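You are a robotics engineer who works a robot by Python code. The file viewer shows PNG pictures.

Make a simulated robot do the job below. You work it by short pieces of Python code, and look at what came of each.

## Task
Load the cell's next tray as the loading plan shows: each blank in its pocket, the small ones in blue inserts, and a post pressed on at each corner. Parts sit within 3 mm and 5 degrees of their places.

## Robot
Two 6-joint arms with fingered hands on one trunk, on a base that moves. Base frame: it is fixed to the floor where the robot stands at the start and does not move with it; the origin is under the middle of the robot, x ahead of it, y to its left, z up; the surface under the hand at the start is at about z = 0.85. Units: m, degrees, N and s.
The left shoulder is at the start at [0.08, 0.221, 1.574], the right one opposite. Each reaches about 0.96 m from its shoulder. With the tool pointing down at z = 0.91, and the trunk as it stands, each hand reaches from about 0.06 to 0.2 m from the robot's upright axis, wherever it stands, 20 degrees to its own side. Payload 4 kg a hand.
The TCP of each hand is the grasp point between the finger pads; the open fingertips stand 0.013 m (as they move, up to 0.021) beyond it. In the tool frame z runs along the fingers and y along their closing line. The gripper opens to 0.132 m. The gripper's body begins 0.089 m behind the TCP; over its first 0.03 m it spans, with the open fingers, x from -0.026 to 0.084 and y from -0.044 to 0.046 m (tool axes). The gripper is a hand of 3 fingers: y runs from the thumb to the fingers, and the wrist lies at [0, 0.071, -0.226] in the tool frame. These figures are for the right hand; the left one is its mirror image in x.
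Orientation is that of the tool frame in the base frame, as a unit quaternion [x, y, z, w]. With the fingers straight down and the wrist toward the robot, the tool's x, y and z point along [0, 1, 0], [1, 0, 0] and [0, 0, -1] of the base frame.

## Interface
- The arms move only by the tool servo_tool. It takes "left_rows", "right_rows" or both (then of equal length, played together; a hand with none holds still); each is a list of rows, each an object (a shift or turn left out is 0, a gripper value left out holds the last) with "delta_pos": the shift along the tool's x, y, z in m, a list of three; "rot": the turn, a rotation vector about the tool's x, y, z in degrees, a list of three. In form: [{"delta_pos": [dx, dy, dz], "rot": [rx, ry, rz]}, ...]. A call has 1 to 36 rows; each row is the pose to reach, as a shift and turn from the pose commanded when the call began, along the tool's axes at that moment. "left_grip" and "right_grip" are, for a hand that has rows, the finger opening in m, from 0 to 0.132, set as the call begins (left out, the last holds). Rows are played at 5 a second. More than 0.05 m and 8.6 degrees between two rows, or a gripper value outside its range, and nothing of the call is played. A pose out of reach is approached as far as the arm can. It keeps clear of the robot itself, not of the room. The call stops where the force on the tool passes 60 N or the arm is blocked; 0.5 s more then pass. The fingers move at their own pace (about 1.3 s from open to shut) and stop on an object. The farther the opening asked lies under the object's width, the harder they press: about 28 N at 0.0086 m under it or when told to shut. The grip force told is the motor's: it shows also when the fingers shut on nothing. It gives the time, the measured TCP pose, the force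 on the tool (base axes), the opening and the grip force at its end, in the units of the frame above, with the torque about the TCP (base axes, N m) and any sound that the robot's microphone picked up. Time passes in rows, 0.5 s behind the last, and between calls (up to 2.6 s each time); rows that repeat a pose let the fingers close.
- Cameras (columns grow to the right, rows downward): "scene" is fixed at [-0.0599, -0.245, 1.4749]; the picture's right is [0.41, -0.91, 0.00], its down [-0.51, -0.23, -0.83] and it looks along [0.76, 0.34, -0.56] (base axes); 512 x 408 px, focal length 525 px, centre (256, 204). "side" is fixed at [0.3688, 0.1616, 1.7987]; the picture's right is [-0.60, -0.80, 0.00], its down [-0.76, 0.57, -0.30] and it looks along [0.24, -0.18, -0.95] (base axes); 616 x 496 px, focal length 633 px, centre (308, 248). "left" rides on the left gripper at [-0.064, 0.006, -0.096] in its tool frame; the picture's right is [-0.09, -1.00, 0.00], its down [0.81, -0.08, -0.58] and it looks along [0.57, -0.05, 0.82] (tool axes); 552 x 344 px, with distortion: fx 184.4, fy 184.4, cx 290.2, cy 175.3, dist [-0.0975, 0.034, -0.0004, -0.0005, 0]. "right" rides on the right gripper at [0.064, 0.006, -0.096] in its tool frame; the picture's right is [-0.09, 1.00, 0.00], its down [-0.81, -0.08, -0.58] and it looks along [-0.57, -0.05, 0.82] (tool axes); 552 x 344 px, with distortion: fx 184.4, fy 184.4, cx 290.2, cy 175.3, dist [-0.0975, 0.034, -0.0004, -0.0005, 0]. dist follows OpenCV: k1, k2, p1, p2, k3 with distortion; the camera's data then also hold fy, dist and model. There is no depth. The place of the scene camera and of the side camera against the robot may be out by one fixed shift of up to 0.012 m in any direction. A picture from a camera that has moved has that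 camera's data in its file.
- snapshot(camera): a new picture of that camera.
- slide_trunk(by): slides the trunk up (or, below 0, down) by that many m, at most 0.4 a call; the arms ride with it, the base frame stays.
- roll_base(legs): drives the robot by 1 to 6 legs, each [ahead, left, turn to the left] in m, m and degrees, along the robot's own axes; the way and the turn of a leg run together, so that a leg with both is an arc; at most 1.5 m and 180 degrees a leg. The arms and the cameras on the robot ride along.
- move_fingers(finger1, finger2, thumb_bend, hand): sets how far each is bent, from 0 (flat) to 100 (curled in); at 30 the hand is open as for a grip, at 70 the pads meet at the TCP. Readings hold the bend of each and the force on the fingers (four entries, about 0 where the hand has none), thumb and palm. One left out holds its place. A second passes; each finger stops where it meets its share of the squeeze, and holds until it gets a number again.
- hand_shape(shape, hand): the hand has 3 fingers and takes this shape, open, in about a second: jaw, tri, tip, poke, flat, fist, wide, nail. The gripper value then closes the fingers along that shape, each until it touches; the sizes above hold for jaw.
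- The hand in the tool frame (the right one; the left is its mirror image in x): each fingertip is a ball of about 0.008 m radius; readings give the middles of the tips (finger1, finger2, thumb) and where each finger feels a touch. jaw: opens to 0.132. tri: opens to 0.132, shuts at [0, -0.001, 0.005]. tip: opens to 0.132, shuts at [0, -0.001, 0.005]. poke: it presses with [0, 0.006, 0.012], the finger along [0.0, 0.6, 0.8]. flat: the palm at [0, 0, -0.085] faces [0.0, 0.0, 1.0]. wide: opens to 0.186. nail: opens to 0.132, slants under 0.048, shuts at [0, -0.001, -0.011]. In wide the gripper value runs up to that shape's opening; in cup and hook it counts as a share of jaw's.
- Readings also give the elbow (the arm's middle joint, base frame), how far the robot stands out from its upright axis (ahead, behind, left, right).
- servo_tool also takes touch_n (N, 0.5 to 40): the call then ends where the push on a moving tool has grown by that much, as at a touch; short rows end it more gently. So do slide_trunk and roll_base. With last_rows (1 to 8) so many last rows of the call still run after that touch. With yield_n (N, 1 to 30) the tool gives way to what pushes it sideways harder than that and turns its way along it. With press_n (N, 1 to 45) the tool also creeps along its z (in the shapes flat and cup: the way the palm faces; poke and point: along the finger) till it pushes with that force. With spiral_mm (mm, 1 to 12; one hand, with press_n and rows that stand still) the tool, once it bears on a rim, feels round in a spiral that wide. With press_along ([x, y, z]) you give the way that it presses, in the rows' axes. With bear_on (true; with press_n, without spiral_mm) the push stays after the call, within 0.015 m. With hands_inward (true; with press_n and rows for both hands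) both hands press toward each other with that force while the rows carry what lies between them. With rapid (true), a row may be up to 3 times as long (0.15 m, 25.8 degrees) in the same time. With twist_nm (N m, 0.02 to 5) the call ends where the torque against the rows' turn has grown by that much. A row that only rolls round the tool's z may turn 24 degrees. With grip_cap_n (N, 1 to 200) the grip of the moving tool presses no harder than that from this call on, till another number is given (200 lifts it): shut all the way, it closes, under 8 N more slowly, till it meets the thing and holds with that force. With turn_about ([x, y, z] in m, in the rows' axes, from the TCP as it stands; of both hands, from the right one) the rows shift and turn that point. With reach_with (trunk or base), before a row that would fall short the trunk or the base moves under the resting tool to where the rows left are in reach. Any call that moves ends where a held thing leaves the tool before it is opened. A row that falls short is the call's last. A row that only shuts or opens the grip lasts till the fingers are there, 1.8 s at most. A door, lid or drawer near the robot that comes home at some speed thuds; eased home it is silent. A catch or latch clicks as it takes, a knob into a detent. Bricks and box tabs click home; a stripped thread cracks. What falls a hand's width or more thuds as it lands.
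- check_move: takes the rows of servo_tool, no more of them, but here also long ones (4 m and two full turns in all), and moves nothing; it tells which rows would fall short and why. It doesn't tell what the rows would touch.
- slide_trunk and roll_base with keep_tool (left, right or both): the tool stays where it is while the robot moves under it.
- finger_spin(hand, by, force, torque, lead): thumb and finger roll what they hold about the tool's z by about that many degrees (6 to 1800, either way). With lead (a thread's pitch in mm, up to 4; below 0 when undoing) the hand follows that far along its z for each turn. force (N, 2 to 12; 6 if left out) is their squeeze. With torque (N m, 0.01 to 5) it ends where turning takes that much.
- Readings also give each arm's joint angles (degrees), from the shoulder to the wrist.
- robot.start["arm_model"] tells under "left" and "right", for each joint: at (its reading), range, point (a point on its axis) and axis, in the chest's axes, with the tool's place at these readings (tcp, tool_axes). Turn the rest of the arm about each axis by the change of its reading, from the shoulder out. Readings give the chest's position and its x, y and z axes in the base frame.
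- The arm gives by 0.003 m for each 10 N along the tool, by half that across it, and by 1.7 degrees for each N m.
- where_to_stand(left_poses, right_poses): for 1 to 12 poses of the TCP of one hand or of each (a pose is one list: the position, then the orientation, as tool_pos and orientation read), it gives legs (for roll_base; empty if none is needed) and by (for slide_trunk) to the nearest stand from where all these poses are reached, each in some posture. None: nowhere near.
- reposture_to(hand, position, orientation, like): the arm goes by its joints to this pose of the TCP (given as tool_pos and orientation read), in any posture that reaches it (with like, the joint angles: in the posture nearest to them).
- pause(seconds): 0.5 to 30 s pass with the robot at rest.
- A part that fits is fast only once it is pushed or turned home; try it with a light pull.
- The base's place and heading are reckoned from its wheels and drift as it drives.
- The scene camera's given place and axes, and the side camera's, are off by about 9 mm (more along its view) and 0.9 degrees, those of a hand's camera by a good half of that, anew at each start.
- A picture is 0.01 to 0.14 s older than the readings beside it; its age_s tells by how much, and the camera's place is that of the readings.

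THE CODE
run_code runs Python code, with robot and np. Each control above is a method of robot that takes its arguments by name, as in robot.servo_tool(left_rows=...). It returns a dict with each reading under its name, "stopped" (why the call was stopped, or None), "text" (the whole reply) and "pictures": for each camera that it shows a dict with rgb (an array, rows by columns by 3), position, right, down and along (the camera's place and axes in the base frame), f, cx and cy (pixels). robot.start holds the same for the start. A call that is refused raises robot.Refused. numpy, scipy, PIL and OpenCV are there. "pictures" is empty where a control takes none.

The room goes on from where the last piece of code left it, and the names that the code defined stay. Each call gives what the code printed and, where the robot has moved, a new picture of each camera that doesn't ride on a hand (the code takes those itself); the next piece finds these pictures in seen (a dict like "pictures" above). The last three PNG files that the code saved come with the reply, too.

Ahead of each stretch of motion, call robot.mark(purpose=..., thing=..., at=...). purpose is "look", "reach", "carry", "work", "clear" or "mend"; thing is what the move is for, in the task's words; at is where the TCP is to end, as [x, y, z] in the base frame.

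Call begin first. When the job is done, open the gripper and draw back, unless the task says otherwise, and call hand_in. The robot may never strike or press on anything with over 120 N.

Request:
begin()

```text
The code runs in /workdir/runs/start0.
time: 0.0
left_tool_pos: [0.6378, 0.2412, 0.9847]
left_orientation: [0.707, 0.707, 0.0, -0.001]
left_contact_force: [-0.7, 0.5, -0.2]
left_moment: [0.02, 0.03, -0.01]
left_gripper_width: 0.1322
left_grasp_force: 0.1
left_shape: jaw
left_bend: [30.0, 30.0, 30.0]
left_finger forces: [0.0, 0.1, 0.0, 0.1, 0.0, 0.1]
left_fingertips: [[-0.0123, 0.0741, 0.0049], [0.0119, 0.0735, 0.0056], [-0.0002, -0.0751, 0.0039]]
left_joint angles: [1.9, 52.7, 0.0, 15.3, -1.3, -107.9, -1.8]
left_elbow: [0.4011, 0.2316, 1.3783]
right_tool_pos: [0.6239, -0.2757, 0.9854]
right_orientation: [0.707, 0.707, 0.0, 0.0]
right_contact_force: [-0.3, -0.2, 0.8]
right_moment: [0.02, -0.03, 0.0]
right_gripper_width: 0.1322
right_grasp_force: 0.1
right_shape: jaw
right_bend: [30.0, 30.0, 30.0]
right_finger forces: [0.1, 0.0, 0.1, 0.0, 0.0, 0.1]
right_fingertips: [[0.0129, 0.0735, 0.005], [-0.011, 0.0739, 0.0046], [-0.0002, -0.075, 0.004]]
right_joint angles: [5.1, 44.2, 0.0, 32.3, -3.6, -116.1, -5.5]
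right_elbow: [0.3663, -0.2487, 1.33]
trunk travel left (down, up): [-0.826, 0.014]
robot x, y, heading: [0.0006, 0.0009, -0.1]
stands out: [0.764, 0.29, 0.295, 0.318]
chest position: [0.0061, 0.0006, 1.5735]
chest axes: [[1.0, 0.0, -0.0039], [0.0, 1.0, 0.0001], [0.0039, -0.0001, 1.0]]
at 0 s; pictures: scene, side
```

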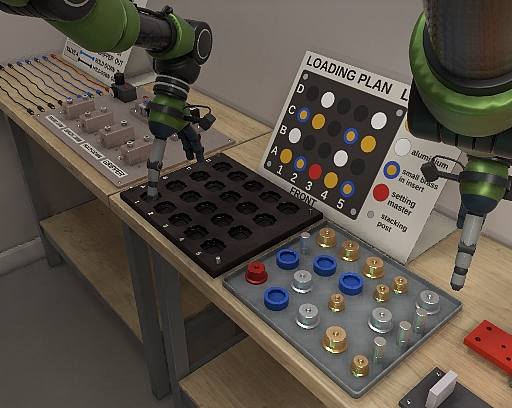

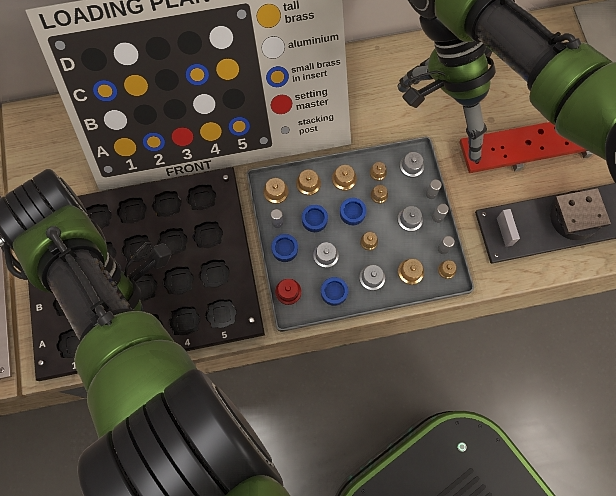

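```python
import numpy as np, cv2
from PIL import Image
print(robot.start.keys())
for k,v in robot.start['pictures'].items():
    print(k,{kk:vv for kk,vv in v.items() if kk!='rgb'})
P={}
for c in ['scene','side','left','right']:
    r=robot.snapshot(camera=c)
    P[c]=r['pictures'][c]
    print(c,{kk:vv for kk,vv in P[c].items() if kk!='rgb'})
def save(name,rgb,s=1,crop=None):
    im=Image.fromarray(rgb)
    if crop: im=im.crop(crop)
    im=im.resize((int(im.width*s),int(im.height*s)),Image.LANCZOS)
    im.save(name)
save('a.png',P['left']['rgb'],2.5)
save('b.png',P['right']['rgb'],2.5)
save('c.png',P['side']['rgb'],2.5)
print(robot.start['arm_model'])
```

```text
dict_keys(['stopped', 'text', 'time', 'left_tool_pos', 'left_orientation', 'left_contact_force', 'left_moment', 'left_gripper_width', 'left_grasp_force', 'left_shape', 'left_bend', 'left_finger forces', 'left_fingertips', 'left_joint angles', 'left_elbow', 'right_tool_pos', 'right_orientation', 'right_contact_force', 'right_moment', 'right_gripper_width', 'right_grasp_force', 'right_shape', 'right_bend', 'right_finger forces', 'right_fingertips', 'right_joint angles', 'right_elbow', 'trunk travel left (down, up)', 'robot x, y, heading', 'stands out', 'chest position', 'chest axes', 'pictures', 'arm_model'])
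scene {'position': array([-0.0599, -0.245 ,  1.4749]), 'right': array([ 0.4134, -0.9105,  0.    ]), 'down': array([-0.5077, -0.2305, -0.8301]), 'along': array([ 0.7559,  0.3432, -0.5575]), 'f': 524.9, 'cx': 256.0, 'cy': 204.0, 'age_s': 0.086}
right {'position': array([ 0.6281, -0.2105,  1.0816]), 'right': array([ 0.9956, -0.0936, -0.0014]), 'down': array([-0.0757, -0.8148,  0.5748]), 'along': array([-0.0549, -0.5721, -0.8183]), 'f': 184.4, 'cx': 290.2, 'cy': 175.3, 'fy': 184.4, 'dist': array([-0.0975,  0.034 , -0.0004, -0.0005,  0.    ]), 'model': 'radial', 'age_s': 0.027}
left {'position': array([0.6437, 0.1779, 1.082 ]), 'right': array([-0.9957, -0.0925,  0.0014]), 'down': array([-0.0749,  0.8146,  0.5752]), 'along': array([-0.0544,  0.5726, -0.8181]), 'f': 184.4, 'cx': 290.2, 'cy': 175.3, 'fy': 184.4, 'dist': array([-0.0975,  0.034 , -0.0004, -0.0005,  0.    ]), 'model': 'radial', 'age_s': 0.039}
side {'position': array([0.3688, 0.1616, 1.7987]), 'right': array([-0.602 , -0.7985,  0.    ]), 'down': array([-0.7616,  0.5742, -0.3004]), 'along': array([ 0.2399, -0.1809, -0.9538]), 'f': 633.1, 'cx': 308.0, 'cy': 248.0, 'age_s': 0.032}
scene {'position': array([-0.0599, -0.245 ,  1.4749]), 'right': array([ 0.4134, -0.9105,  0.    ]), 'down': array([-0.5077, -0.2305, -0.8301]), 'along': array([ 0.7559,  0.3432, -0.5575]), 'f': 524.9, 'cx': 256.0, 'cy': 204.0, 'age_s': 0.086}
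side {'position': array([0.3688, 0.1616, 1.7987]), 'right': array([-0.602 , -0.7985,  0.    ]), 'down': array([-0.7616,  0.5742, -0.3004]), 'along': array([ 0.2399, -0.1809, -0.9538]), 'f': 633.1, 'cx': 308.0, 'cy': 248.0, 'age_s': 0.032}
left {'position': array([0.6437, 0.1779, 1.082 ]), 'right': array([-0.9957, -0.0925,  0.0014]), 'down': array([-0.0749,  0.8146,  0.5752]), 'along': array([-0.0544,  0.5726, -0.8181]), 'f': 184.4, 'cx': 290.2, 'cy': 175.3, 'fy': 184.4, 'dist': array([-0.0975,  0.034 , -0.0004, -0.0005,  0.    ]), 'model': 'radial', 'age_s': 0.039}
right {'position': array([ 0.6281, -0.2105,  1.0816]), 'right': array([ 0.9956, -0.0936, -0.0014]), 'down': array([-0.0757, -0.8148,  0.5748]), 'along': array([-0.0549, -0.5721, -0.8183]), 'f': 184.4, 'cx': 290.2, 'cy': 175.3, 'fy': 184.4, 'dist': array([-0.0975,  0.034 , -0.0004, -0.0005,  0.    ]), 'model': 'radial', 'age_s': 0.027}
{'left': {'at': [1.86, 52.72, 0.0, 15.31, -1.25, -107.88, -1.82], 'range': [[-107.0, 107.0], [-66.0, 124.0], [0.0, 0.0], [2.0, 147.0], [-164.0, 164.0], [-115.0, 115.0], [-172.0, 172.0]], 'point': [[0.0735, 0.221, 0.104], [0.0739, 0.221, 0.0004], [0.1636, 0.2239, -0.0674], [0.3958, 0.2314, -0.1953], [0.4834, 0.2342, -0.271], [0.6993, 0.2413, -0.3572], [0.6546, 0.2413, -0.4111]], 'axis': [[-0.0039, 0.0001, 1.0], [0.0325, -0.9995, 0.0002], [0.0, 0.0, 0.0], [0.0325, -0.9995, 0.0002], [-0.9283, -0.0301, 0.3705], [0.0244, -0.9995, -0.0201], [0.638, 0.0001, 0.7701]], 'slides': [False, False, False, False, False, False, False], 'tcp': [0.63, 0.2412, -0.5833], 'tool_axes': [[0.0, 1.0, -0.0001], [1.0, 0.0, 0.0063], [0.0063, -0.0001, -1.0]]}, 'right': {'at': [5.09, 44.15, 0.0, 32.26, -3.63, -116.12, -5.51], 'range': [[-107.0, 107.0], [-66.0, 124.0], [0.0, 0.0], [2.0, 147.0], [-164.0, 164.0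], [-115.0, 115.0], [-172.0, 172.0]], 'point': [[0.0735, -0.2207, 0.1041], [0.0739, -0.2207, 0.0005], [0.1522, -0.2276, -0.08], [0.3621, -0.2463, -0.241], [0.4594, -0.2549, -0.3032], [0.6848, -0.275, -0.357], [0.6402, -0.275, -0.4109]], 'axis': [[0.0039, -0.0001, -1.0], [-0.0887, -0.9961, -0.0003], [0.0, 0.0, 0.0], [-0.0887, -0.9961, -0.0003], [0.9691, -0.0862, -0.2311], [-0.0739, -0.9954, 0.0613], [-0.6379, -0.0001, -0.7701]], 'slides': [False, False, False, False, False, False, False], 'tcp': [0.6156, -0.275, -0.583], 'tool_axes': [[0.0, 1.0, -0.0001], [1.0, 0.0, 0.0064], [0.0064, -0.0001, -1.0]]}}
at 0 s; pictures: a.png, b.png, c.png
```

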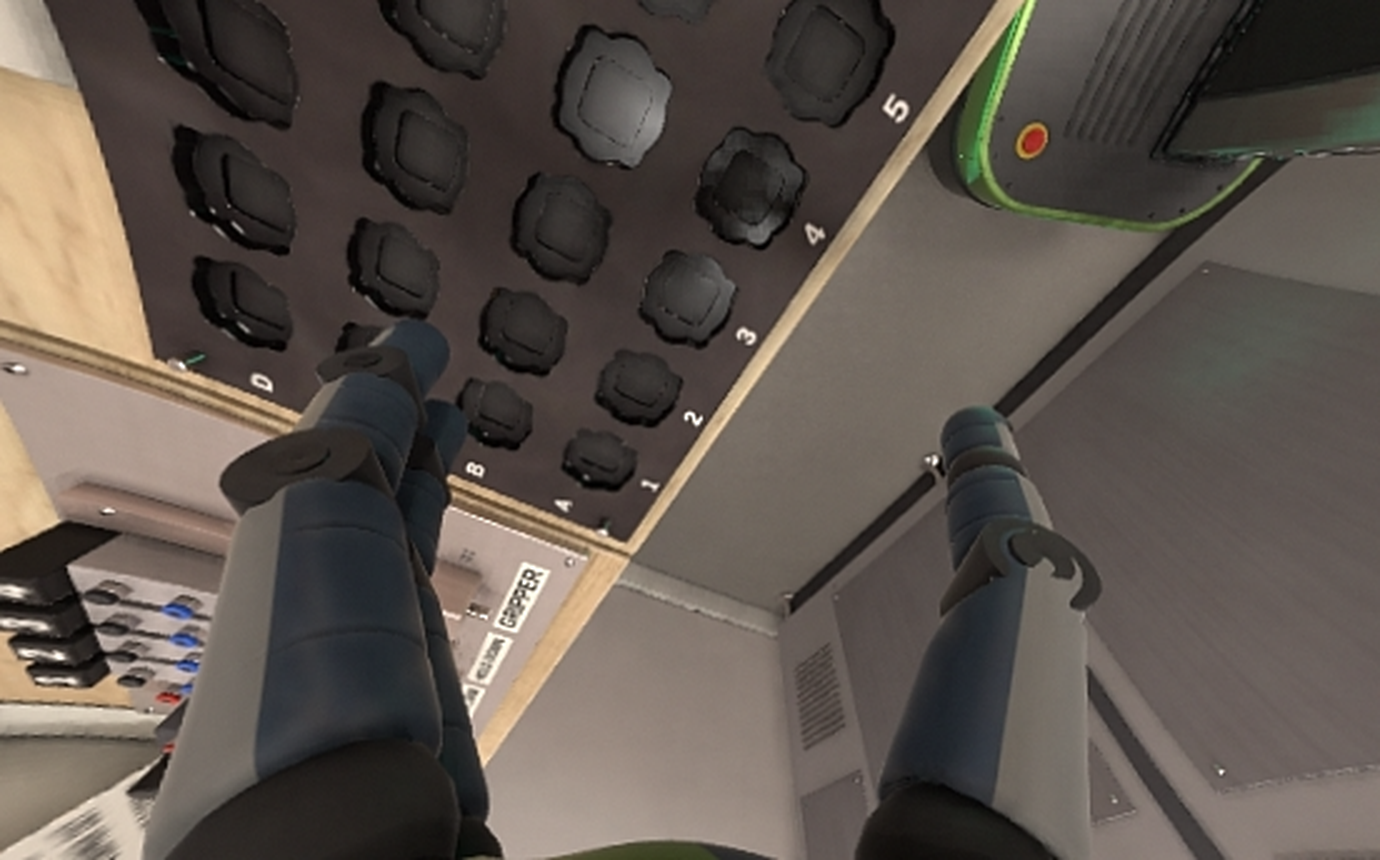

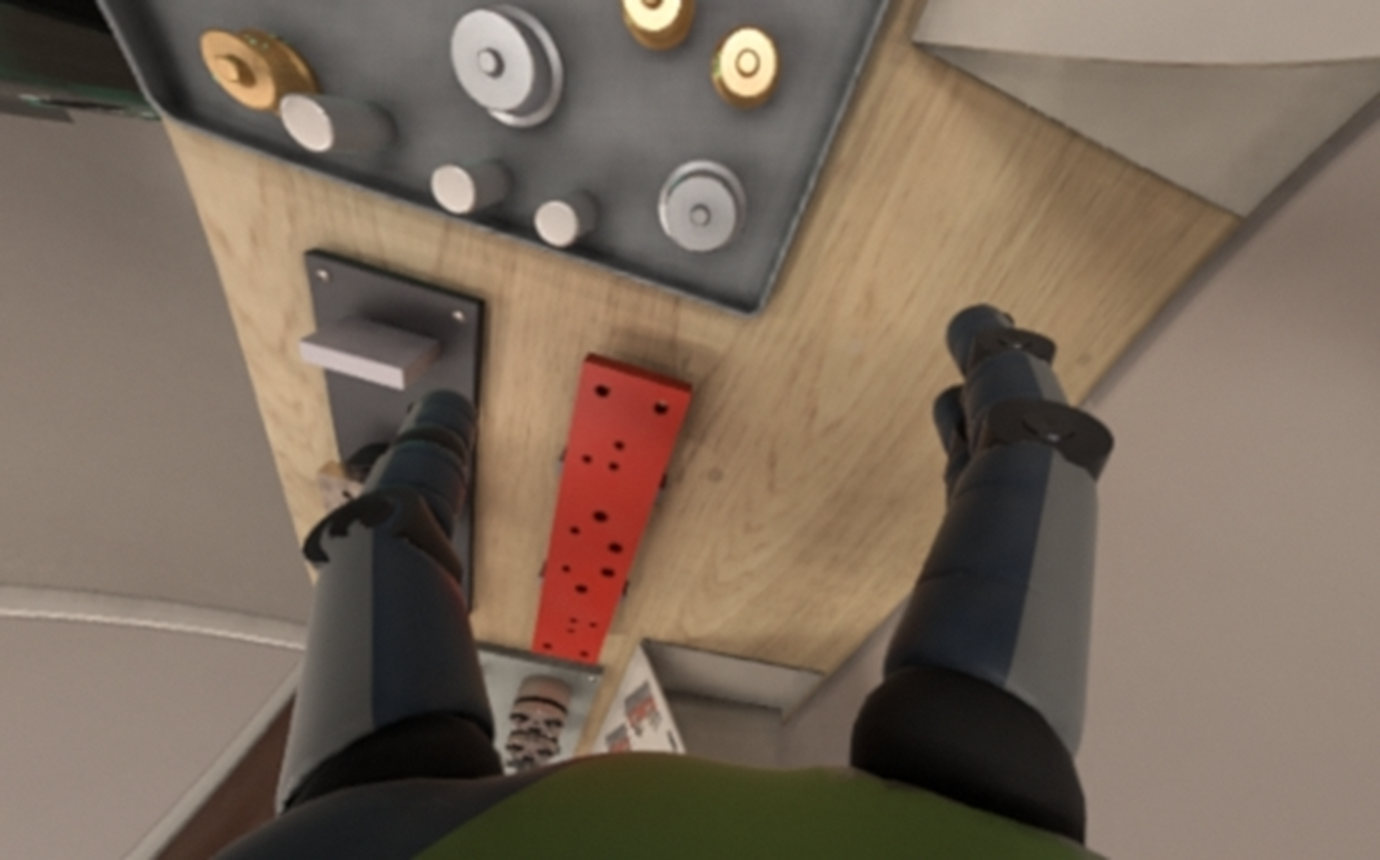

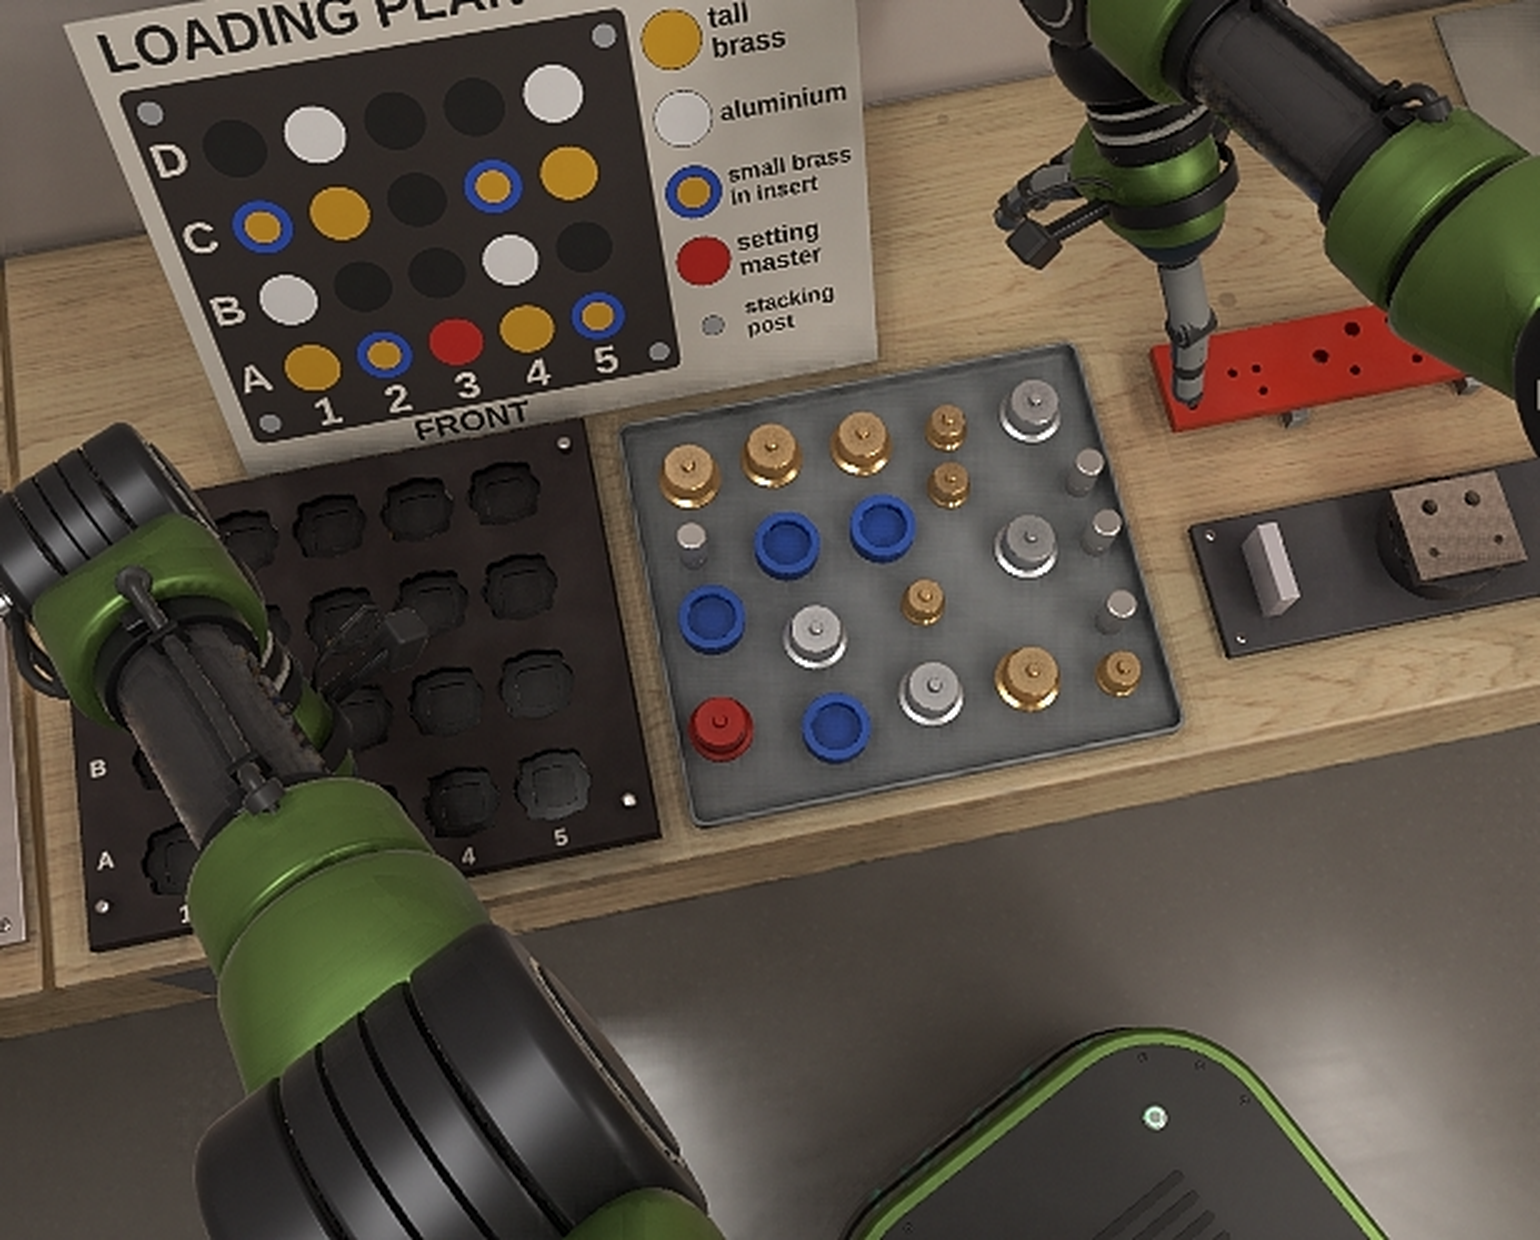

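```python
save('a.png',P['scene']['rgb'],5,(200,200,480,408))
save('b.png',P['scene']['rgb'],6,(100,130,340,290))
save('c.png',P['side']['rgb'],6,(240,125,485,340))
```

```text
at 0 s; pictures: a.png, b.png, c.png
```

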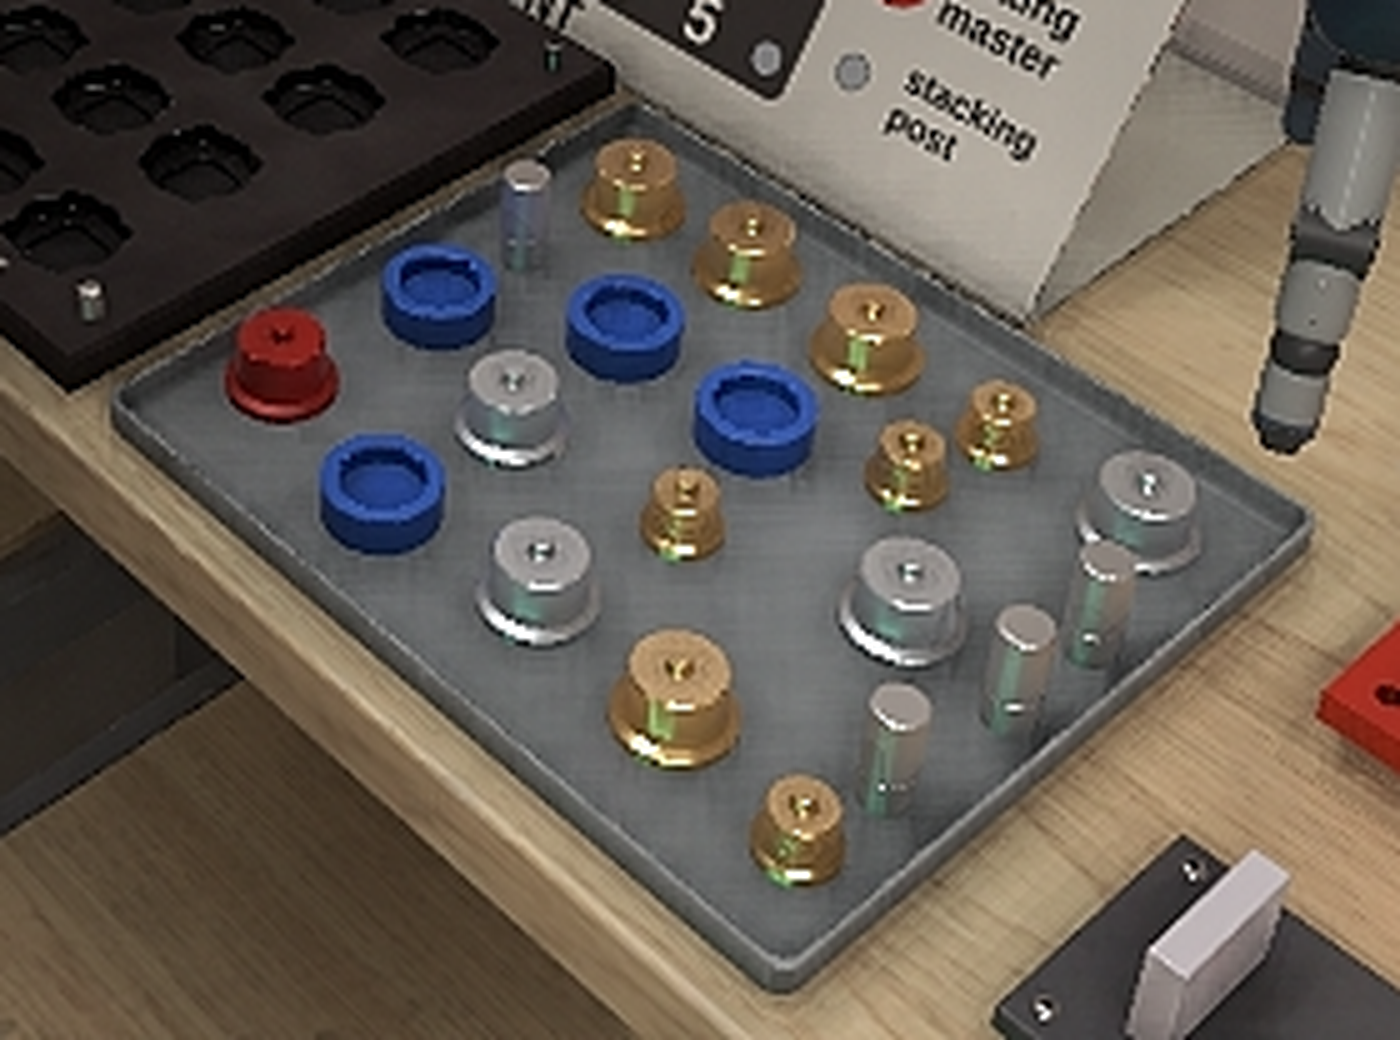

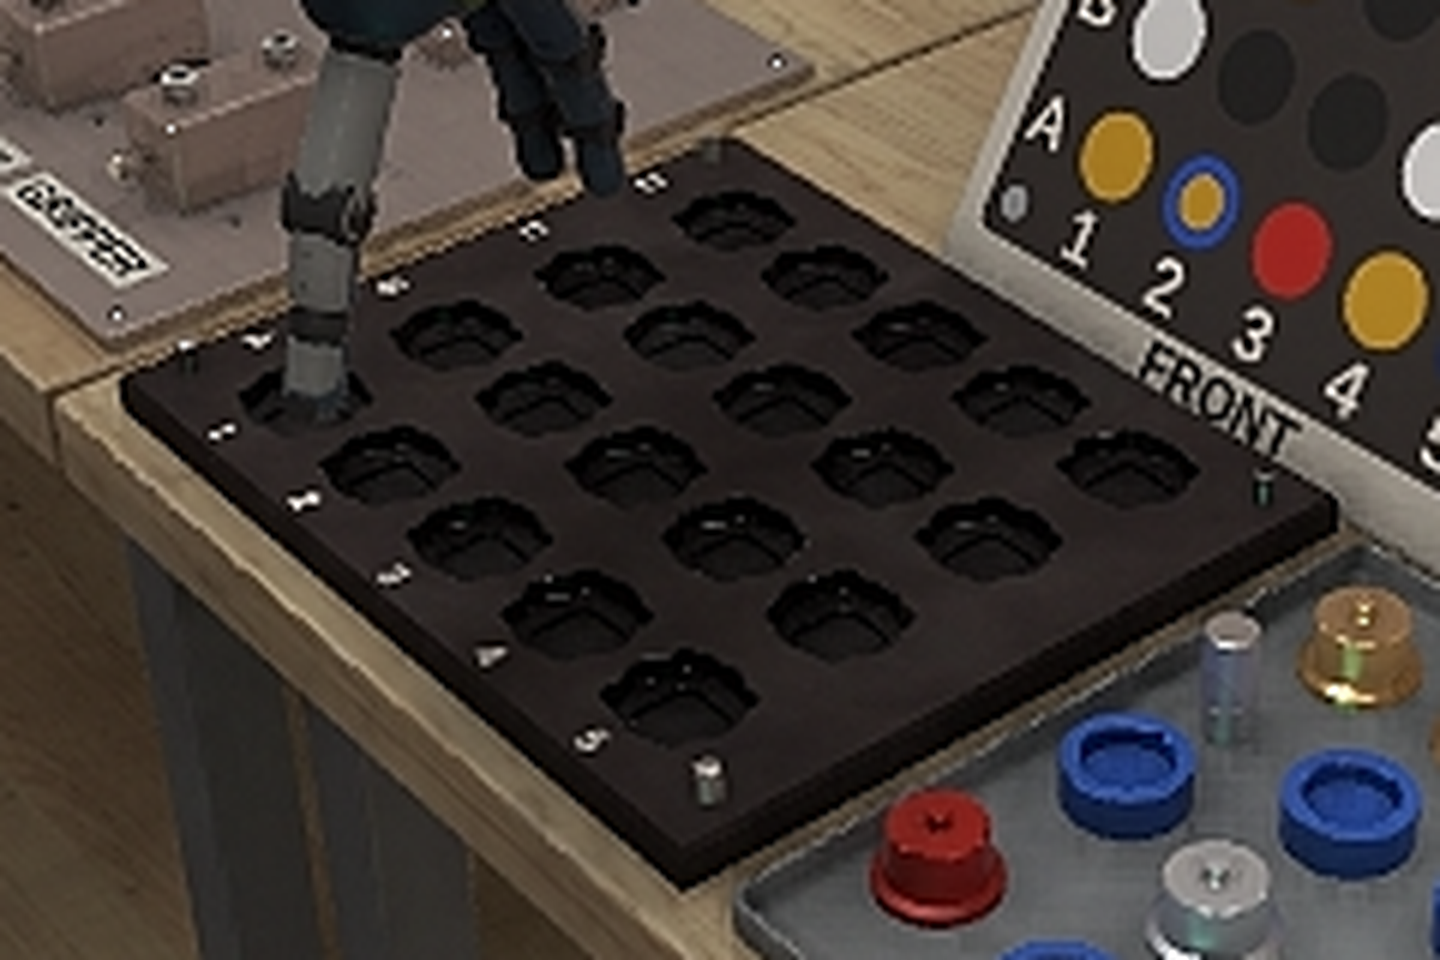

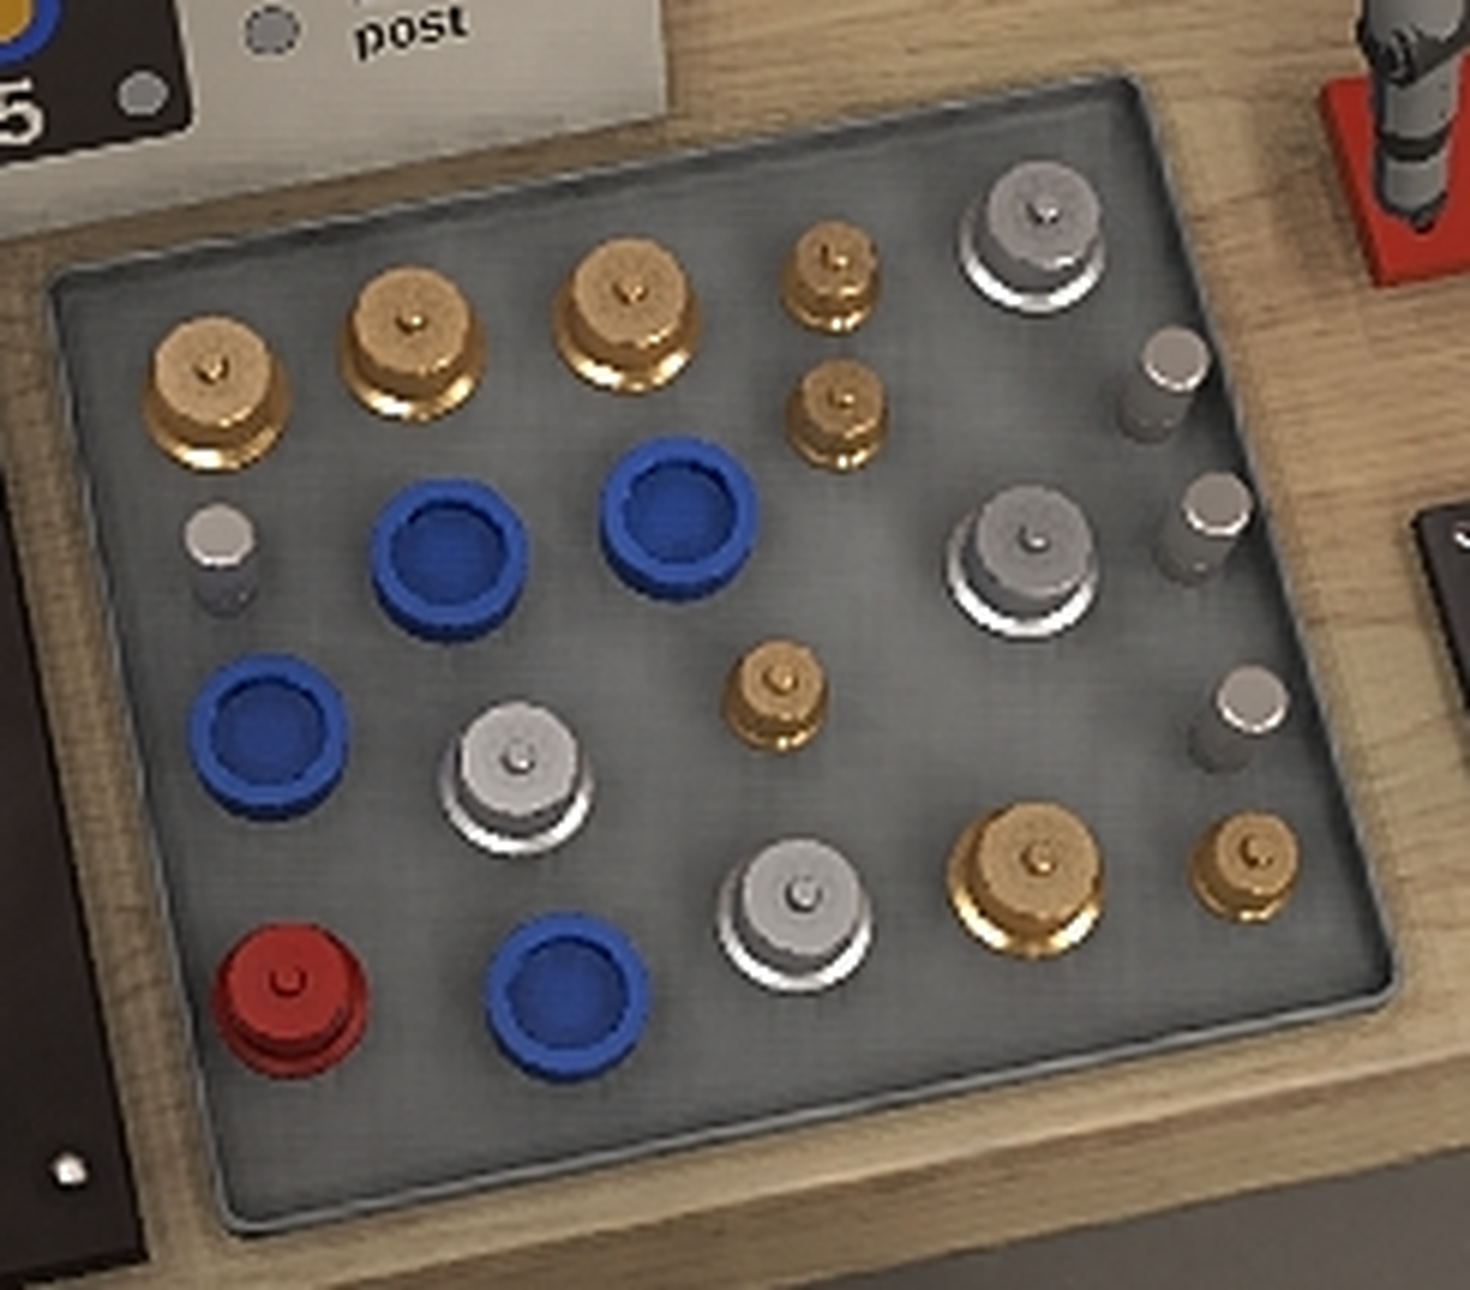

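```python
from scipy.spatial.transform import Rotation as Rot
from scipy.optimize import least_squares
np.set_printoptions(precision=4,suppress=True,linewidth=160)
def camR(c): return np.array([c['right'],c['down'],c['along']],float)
def proj(c,X):
    X=np.atleast_2d(X); q=(X-c['position'])@camR(c).T
    x=q[:,0]/q[:,2]; y=q[:,1]/q[:,2]
    if 'dist' in c:
        k1,k2,p1,p2,k3=c['dist']; r2=x*x+y*y; g=1+k1*r2+k2*r2*r2+k3*r2**3
        x,y=x*g+2*p1*x*y+p2*(r2+2*x*x), y*g+p1*(r2+2*y*y)+2*p2*x*y
    return np.c_[c['f']*x+c['cx'], c.get('fy',c['f'])*y+c['cy']]
def ray(c,uv):
    uv=np.atleast_2d(np.array(uv,float))
    if 'dist' in c:
        K=np.array([[c['f'],0,c['cx']],[0,c['fy'],c['cy']],[0,0,1]])
        n=cv2.undistortPointsIter(uv.reshape(-1,1,2),K,np.array(c['dist'],float),None,None,(3,100,1e-10)).reshape(-1,2)
    else: n=(uv-[c['cx'],c['cy']])/c['f']
    d=np.c_[n,np.ones(len(n))]@camR(c)
    return d/np.linalg.norm(d,axis=1,keepdims=True)
def onz(c,uv,z):
    d=ray(c,uv); t=(z-c['position'][2])/d[:,2]
    return c['position']+d*t[:,None]
def tri(obs):
    A=np.zeros((3,3));b=np.zeros(3)
    for c,uv in obs:
        d=ray(c,uv)[0]; M=np.eye(3)-np.outer(d,d); A+=M; b+=M@c['position']
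    X=np.linalg.solve(A,b)
    return X,[np.round(proj(c,X)[0]-uv,1) for c,uv in obs]
# features in enlarged crops (continuous coords: pixel centre at +0.5)
sc=lambda x,y:(200+x/5,200+y/5)
sd=lambda x,y:(240+x/6,125+y/6)
F={ # top centres
'T1':(sc(636,163),sd(212,370)),'T2':(sc(753,227),sd(411,322)),'T3':(sc(872,312),sd(631,291)),'T4':(sc(680,667),sd(1039,859)),
'S1':(sc(1002,403),sd(836,258)),'S2':(sc(911,444),sd(843,399)),'S3':(sc(686,490),sd(781,681)),'S4':(sc(802,804),sd(1256,853)),
'L1':(sc(513,378),sd(519,759)),'L2':(sc(542,551),sd(804,894)),'L3':(sc(910,571),sd(1034,541)),'L4':(sc(1148,484),sd(1043,213)),
'M':(sc(282,335),sd(288,980)),
'I1':(sc(439,283),sd(268,730)),'I2':(sc(625,314),sd(449,553)),'I3':(sc(756,403),sd(679,512)),'I4':(sc(382,477),sd(567,990)),
'P1':(sc(526,177),sd(219,536)),'P2':(sc(1106,561),sd(1175,357)),'P3':(sc(1026,627),sd(1217,505)),'P4':(sc(899,705),sd(1252,699)),
'pinA5':(sc(91,289),sd(70,1168)),
}
for k,(a,b) in F.items():
    print(k,*tri([(P['scene'],a),(P['side'],b)]))
s2=lambda x,y:(100+x/6,130+y/6)
s25=lambda x,y:(x/2.5,y/2.5)
G={'A5':(s2(679,696),s25(553,785)),'A4':(s2(577,613),s25(462,800)),'B5':(s2(841,612),s25(536,683)),'C5':(s2(988,537),s25(520,586)),'D5':(s2(1127,467),s25(504,492)),'D4':(s2(1020,400),s25(417,508)),'D3':(s2(920,336),s25(330,525)),
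'pinD5':(s2(1263,474),s25(564,441)),'pinA1':(s2(188,346),s25(102,906)),'cA5':(s2(680,848),s25(661,835)),'cD5':(s2(1338,500),s25(583,420)),'cA1':(s2(122,378),s25(90,948))}
for k,(a,b) in G.items():
    print(k,*tri([(P['scene'],a),(P['side'],b)]))
```

```text
T1 [ 0.715  -0.0367  0.8766] [array([-2. ,  0.7]), array([ 0.9, -2.4])]
T2 [ 0.6947 -0.0872  0.8767] [array([-2.4,  0.8]), array([ 1.1, -2.7])]
T3 [ 0.6665 -0.1387  0.8763] [array([-2.2,  0.8]), array([ 1. , -2.4])]
T4 [ 0.4821 -0.1255  0.8755] [array([-2.9,  0.9]), array([ 1. , -2.9])]
S1 [ 0.6423 -0.1895  0.8727] [array([-2.3,  0.8]), array([ 1. , -2.4])]
S2 [ 0.6099 -0.1659  0.8723] [array([-2.5,  0.8]), array([ 1.1, -2.6])]
S3 [ 0.559  -0.1041  0.8716] [array([-2.6,  0.8]), array([ 1. , -2.8])]
S4 [ 0.4506 -0.1716  0.8718] [array([-3.1,  1. ]), array([ 1.1, -2.9])]
L1 [ 0.5818 -0.0361  0.8767] [array([-2.4,  0.7]), array([ 0.9, -2.7])]
L2 [ 0.5106 -0.072   0.8754] [array([-2.6,  0.8]), array([ 0.9, -2.7])]
L3 [ 0.5483 -0.1791  0.8765] [array([-2.8,  0.9]), array([ 1.2, -2.8])]
L4 [ 0.6181 -0.2405  0.8768] [array([-2.5,  0.9]), array([ 1.2, -2.5])]
M [0.5711 0.0451 0.8754] [array([-2.3,  0.7]), array([ 0.8, -2.7])]
I1 [0.6289 0.009  0.8674] [array([-2.1,  0.6]), array([ 0.9, -2.5])]
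I2 [ 0.6393 -0.0576  0.868 ] [array([-2.2,  0.7]), array([ 0.9, -2.5])]
I3 [ 0.612  -0.1127  0.8688] [array([-2.5,  0.8]), array([ 1.1, -2.7])]
I4 [ 0.5283 -0.0104  0.8674] [array([-2.4,  0.7]), array([ 0.8, -2.7])]
P1 [ 0.6714 -0.0078  0.8912] [array([-2. ,  0.6]), array([ 0.8, -2.4])]
P2 [ 0.5619 -0.2346  0.8919] [array([-2.4,  0.8]), array([ 1.1, -2.3])]
P3 [ 0.5247 -0.2173  0.8916] [array([-2.9,  1. ]), array([ 1.2, -2.7])]
P4 [ 0.4798 -0.1901  0.8915] [array([-3. ,  0.9]), array([ 1.1, -2.8])]
pinA5 [0.5649 0.1165 0.8763] [array([-2.2,  0.6]), array([ 0.8, -2.7])]
A5 [0.6016 0.1473 0.8662] [array([-2.3,  0.6]), array([ 0.8, -2.8])]
A4 [0.6262 0.1965 0.8665] [array([-1.7,  0.4]), array([ 0.7, -2.3])]
B5 [0.6594 0.1196 0.8676] [array([-2.2,  0.6]), array([ 0.9, -2.8])]
C5 [0.7164 0.0926 0.8681] [array([-1.8,  0.5]), array([ 0.8, -2.4])]
D5 [0.7742 0.0655 0.8679] [array([-1.5,  0.5]), array([ 0.7, -2. ])]
D4 [0.7984 0.1156 0.8674] [array([-1.5,  0.4]), array([ 0.7, -2. ])]
D3 [0.8217 0.1654 0.8679] [array([-1.5,  0.4]), array([ 0.7, -2.2])]
pinD5 [0.7754 0.0171 0.8781] [array([-1.4,  0.4]), array([ 0.6, -1.8])]
pinA1 [0.6978 0.3971 0.8747] [array([-1.7,  0.3]), array([ 0.8, -2.5])]
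cA5 [0.5384 0.1131 0.8669] [array([-2.5,  0.6]), array([ 0.8, -3.1])]
cD5 [ 0.7867 -0.0046  0.8658] [array([-2.2,  0.8]), array([ 1. , -2.8])]
cA1 [0.6847 0.418  0.8633] [array([-1.6,  0.2]), array([ 0.7, -2.3])]
at 0 s; pictures: none, as the robot has not moved
```

```python
AM=robot.start['arm_model']
def fk(hand,q,full=False):
    m=AM[hand]; T=np.eye(4); pts=[]
    for i in range(7):
        ax=np.array(m['axis'][i],float); p=np.array(m['point'][i])
        pts.append((T@np.r_[p,1])[:3])
        if np.linalg.norm(ax)<0.5: continue
        ax/=np.linalg.norm(ax)
        R=Rot.from_rotvec(ax*np.radians(q[i]-m['at'][i])).as_matrix()
        A=np.eye(4);A[:3,:3]=R;A[:3,3]=p-R@p; T=T@A
    p=(T@np.r_[m['tcp'],1])[:3]; R=T[:3,:3]@np.array(m['tool_axes']).T
    return (p,R,np.array(pts)) if full else (p,R)
def Rdown(yaw):  # yaw = azimuth of tool y in base frame
    a=np.radians(yaw); y=np.array([np.cos(a),np.sin(a),0]); z=np.array([0,0,-1.]); return np.c_[np.cross(y,z),y,z]
idx=[0,1,3,4,5,6]
def ik(hand,p,R,q0):
    rg=np.array(AM[hand]['range'])[idx]
    def f(x):
        q=np.zeros(7);q[idx]=x; pp,RR=fk(hand,q)
        return np.r_[(pp-p)*1000,np.degrees(Rot.from_matrix(RR@R.T).as_rotvec())*3]
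    x0=np.clip(np.array(q0,float)[idx],rg[:,0]+.1,rg[:,1]-.1)
    s=least_squares(f,x0,bounds=(rg[:,0],rg[:,1]),max_nfev=60)
    q=np.zeros(7);q[idx]=s.x
    return q,np.linalg.norm(s.fun)
th=np.radians(-25.5); V=np.array([np.cos(th),np.sin(th),0]); U=np.array([-np.sin(th),np.cos(th),0])
uv=lambda X:np.c_[np.atleast_2d(X)@U,np.atleast_2d(X)@V,np.atleast_2d(X)[:,2]]
# board
B={'botR':((200+1030/5,200+322/5),s25(878,358)),'botL':(s2(945,250),s25(246,472)),'topL':((304,52),s25(65,25)),
'A3':((315.5,171.5),s25(456,342)),'D5':((379,120),s25(553,93)),'D2':((328,100),s25(315,134))}
for k,(a,b) in B.items():
    X,r=tri([(P['scene'],a),(P['side'],b)]); print(k,uv(X),r)
print('cabinet',uv(onz(P['left'],[s25(790,610),s25(1000,430),s25(1280,170),s25(630,575)],0.0)))
print('base',onz(P['side'],[s25(1150,1030),s25(850,1238),s25(1385,1238),s25(1060,1055),s25(1240,1065)],0.25))
print('edge',uv(onz(P['side'],[s25(1540,680),s25(490,905),s25(0,1000)],0.85)))
for k,(a,b) in {**F,**G}.items():
    print(k,uv(tri([(P['scene'],a),(P['side'],b)])[0]))
```

```text
botR [[0.1364 0.7223 0.8545]] [array([-2.4,  0.9]), array([ 1.1, -2.6])]
botL [[0.5518 0.7214 0.8623]] [array([-2.2,  0.7]), array([ 1.1, -3.2])]
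topL [[0.5537 0.8625 1.1122]] [array([ 0.2, -0.1]), array([-0.1,  0.4])]
A3 [[0.4013 0.7543 0.9179]] [array([-1.9,  0.7]), array([ 1. , -2.6])]
D5 [[0.3122 0.8261 1.045 ]] [array([-1.9,  0.9]), array([ 1.1, -2.7])]
D2 [[0.4462 0.827  1.0431]] [array([-1.5,  0.6]), array([ 0.8, -2.4])]
cabinet [[ 1.6755 -0.5341  0.    ]
 [ 0.6535 -0.5632  0.    ]
 [-0.1128 -0.5449  0.    ]
 [ 1.7987  0.1002  0.    ]]
base [[ 0.2158 -0.1745  0.25  ]
 [ 0.2417  0.1659  0.25  ]
 [-0.0525 -0.2244  0.25  ]
 [ 0.2497 -0.0915  0.25  ]
 [ 0.1406 -0.2211  0.25  ]]
edge [[-0.2158  0.4224  0.85  ]
 [ 0.4436  0.4153  0.85  ]
 [ 0.7322  0.4178  0.85  ]]
T1 [[0.2747 0.6611 0.8766]]
T2 [[0.2203 0.6646 0.8767]]
T3 [[0.1617 0.6613 0.8763]]
T4 [[0.0943 0.4892 0.8755]]
S1 [[0.1055 0.6613 0.8727]]
S2 [[0.1129 0.6219 0.8723]]
S3 [[0.1467 0.5494 0.8716]]
S4 [[0.0391 0.4806 0.8718]]
L1 [[0.2179 0.5406 0.8767]]
L2 [[0.1549 0.4919 0.8754]]
L3 [[0.0744 0.572  0.8765]]
L4 [[0.049  0.6614 0.8768]]
M [[0.2866 0.496  0.8754]]
I1 [[0.2789 0.5638 0.8674]]
I2 [[0.2232 0.6018 0.868 ]]
I3 [[0.1617 0.6009 0.8688]]
I4 [[0.218  0.4813 0.8674]]
P1 [[0.282  0.6094 0.8912]]
P2 [[0.0301 0.6082 0.8919]]
P3 [[0.0298 0.5671 0.8916]]
P4 [[0.035  0.5149 0.8915]]
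pinA5 [[0.3484 0.4597 0.8763]]
A5 [[0.3919 0.4796 0.8662]]
A4 [[0.447  0.4806 0.8665]]
B5 [[0.3918 0.5437 0.8676]]
C5 [[0.392  0.6068 0.8681]]
D5 [[0.3925 0.6706 0.8679]]
D4 [[0.448  0.6709 0.8674]]
D3 [[0.503  0.6705 0.8679]]
pinD5 [[0.3492 0.6925 0.8781]]
pinA1 [[0.6589 0.4589 0.8747]]
cA5 [[0.3339 0.4372 0.8669]]
cD5 [[0.3345 0.712  0.8658]]
cA1 [[0.672  0.4381 0.8633]]
at 0 s; pictures: none, as the robot has not moved
```

```python
# work in bench frame (x=v,y=u); robot square to the bench
pts=[(0.459,0.659,0.91),(0.693,0.659,0.91),(0.693,0.659,0.96),(0.693,0.349,0.91),(0.46,0.349,0.91),(0.661,0.049,0.87),(0.661,0.049,0.95),(0.608,0.03,0.95),(0.48,0.039,0.87),(0.49,0.22,0.865),(0.48,0.5,0.88)]
def evalstand(ub,vb,dz,yaws,hd=0,verbose=False):
    out=[]
    Rb=Rot.from_euler('z',hd,degrees=True).as_matrix()
    for yaw in yaws:
        row=[]
        for (v,u,z) in pts:
            p=Rb.T@(np.array([v,u,z])-[vb,ub,1.5735+dz])-[0.006,0,0]
            best=None
            for q0 in ([0,20,0,70,40,-80,70],[0,20,0,70,-40,-80,-70]):
                q,e=ik('right',p,Rb.T@Rdown(yaw),q0)
                if best is None or e<best[1]: best=(q,e)
                if e<0.5: break
            q,e=best
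            rg=np.array(AM['right']['range'])[idx]; m=np.min(np.minimum(q[idx]-rg[:,0],rg[:,1]-q[idx]))
            row.append(int(m) if e<0.5 else -1)
            if verbose: print(yaw,(v,u,z),q.round(0),round(e,1),(Rb@fk('right',q,True)[2][3]+[vb,ub,1.5735+dz]).round(2))
        out.append(row)
    return np.array(out)
for ub,vb,dz in [(0.6,0.07,-0.2),(0.55,0.05,-0.25),(0.6,0.05,-0.25),(0.6,0.05,-0.32)]:
    print(ub,vb,dz); print(evalstand(ub,vb,dz,[20,45,70,90,110,135]))
```

```text
0.6 0.07 -0.2
[[-1 -1 -1 -1 -1  5 -1 -1 -1 -1 -1]
 [-1  2 -1 -1 -1 12  2  0  6 -1 -1]
 [-1 -1 -1 -1 -1 24 14 13 20  5 -1]
 [-1  1 -1  7 -1 34 24 23 31 17 -1]
 [-1  9  3 18 10 35 29 24 18 28 -1]
 [-1 21 16 30 13  6  4 -1 -1 15 14]]
0.55 0.05 -0.25
[[-1 -1 -1 -1 -1 -1 -1 -1 -1 -1 -1]
 [-1 -1 -1 -1 -1  2 -1 -1 -1 -1 -1]
 [-1 -1 -1 -1 -1 14  6  4 10 -1 -1]
 [-1  4 -1  1 -1 24 15 14 20  5 -1]
 [-1  9  3 11 -1 33 23 21 22 17 -1]
 [-1 19 14 23 11 10  8  3 -1 20  5]]
0.6 0.05 -0.25
[[-1 -1 -1 -1 -1  0 -1 -1 -1 -1 -1]
 [-1 -1 -1 -1 -1  8 -1 -1  0 -1 -1]
 [-1 -1 -1 -1 -1 19 11  9 14 -1 -1]
 [-1 -1 -1  4 -1 29 20 18 24 10 -1]
 [-1  6  1 14  3 33 27 23 17 21 -1]
 [-1 18 13 25 10  6  4  0 -1 13  8]]
0.6 0.05 -0.32
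[[-1 -1 -1 -1 -1 -1 -1 -1 -1 -1 -1]
 [-1 -1 -1 -1 -1  0 -1 -1 -1 -1 -1]
 [-1 -1 -1 -1 -1 11  4  3  6 -1 -1]
 [-1 -1 -1 -1 -1 21 13 11 14  1 -1]
 [-1  0 -1  7 -1 28 19 17 14 10 -1]
 [-1 11  7 16  3  5  3 -1 -1 10 -1]]
at 0 s; pictures: none, as the robot has not moved
```

```python
def mkik(hand):
    m=AM[hand]; q00=np.zeros(7)
    # zero-configuration data
    T=np.eye(4); ax0=[];p0=[]
    for i in range(7):
        ax=np.array(m['axis'][i],float); p=np.array(m['point'][i])
        p0.append((T@np.r_[p,1])[:3]); 
        if np.linalg.norm(ax)<0.5: ax0.append(ax); continue
        ax/=np.linalg.norm(ax); ax0.append(T[:3,:3]@ax)
        R=Rot.from_rotvec(ax*np.radians(-m['at'][i])).as_matrix()
        A=np.eye(4);A[:3,:3]=R;A[:3,3]=p-R@p; T=T@A
    return np.array(ax0),np.array(p0),fk(hand,q00)
for h in ['left','right']:
    print(*mkik(h),sep='\n')
```

```text
[[-0.0039  0.0001  1.    ]
 [ 0.     -1.      0.0001]
 [ 0.      0.      0.    ]
 [ 0.     -1.      0.0001]
 [-0.0039  0.0001  1.    ]
 [ 0.     -1.      0.0001]
 [-0.004   0.0001  1.    ]]
[[ 0.0735  0.221   0.104 ]
 [ 0.0739  0.221   0.0004]
 [ 0.0743  0.221  -0.1121]
 [ 0.1133  0.2209 -0.3744]
 [ 0.0759  0.2209 -0.484 ]
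 [ 0.0767  0.221  -0.7166]
 [ 0.077   0.221  -0.7866]]
(array([ 0.1685,  0.2209, -0.9345]), array([[-0.0001,  0.7635,  0.6459],
       [ 1.    ,  0.0001,  0.    ],
       [-0.0001,  0.6459, -0.7635]]))
[[ 0.0039 -0.0001 -1.    ]
 [ 0.     -1.      0.    ]
 [ 0.      0.      0.    ]
 [ 0.     -1.      0.    ]
 [ 0.004  -0.     -1.    ]
 [ 0.     -1.     -0.    ]
 [ 0.004  -0.     -1.    ]]
[[ 0.0735 -0.2207  0.1041]
 [ 0.0739 -0.2207  0.0005]
 [ 0.0742 -0.2207 -0.112 ]
 [ 0.1133 -0.2207 -0.3743]
 [ 0.0758 -0.2207 -0.4839]
 [ 0.0767 -0.2207 -0.7165]
 [ 0.077  -0.2207 -0.7864]]
(array([ 0.1684, -0.2207, -0.9343]), array([[ 0.    ,  0.7634,  0.6459],
       [ 1.    , -0.    , -0.    ],
       [-0.    ,  0.6459, -0.7634]]))
at 0 s; pictures: none, as the robot has not moved
```

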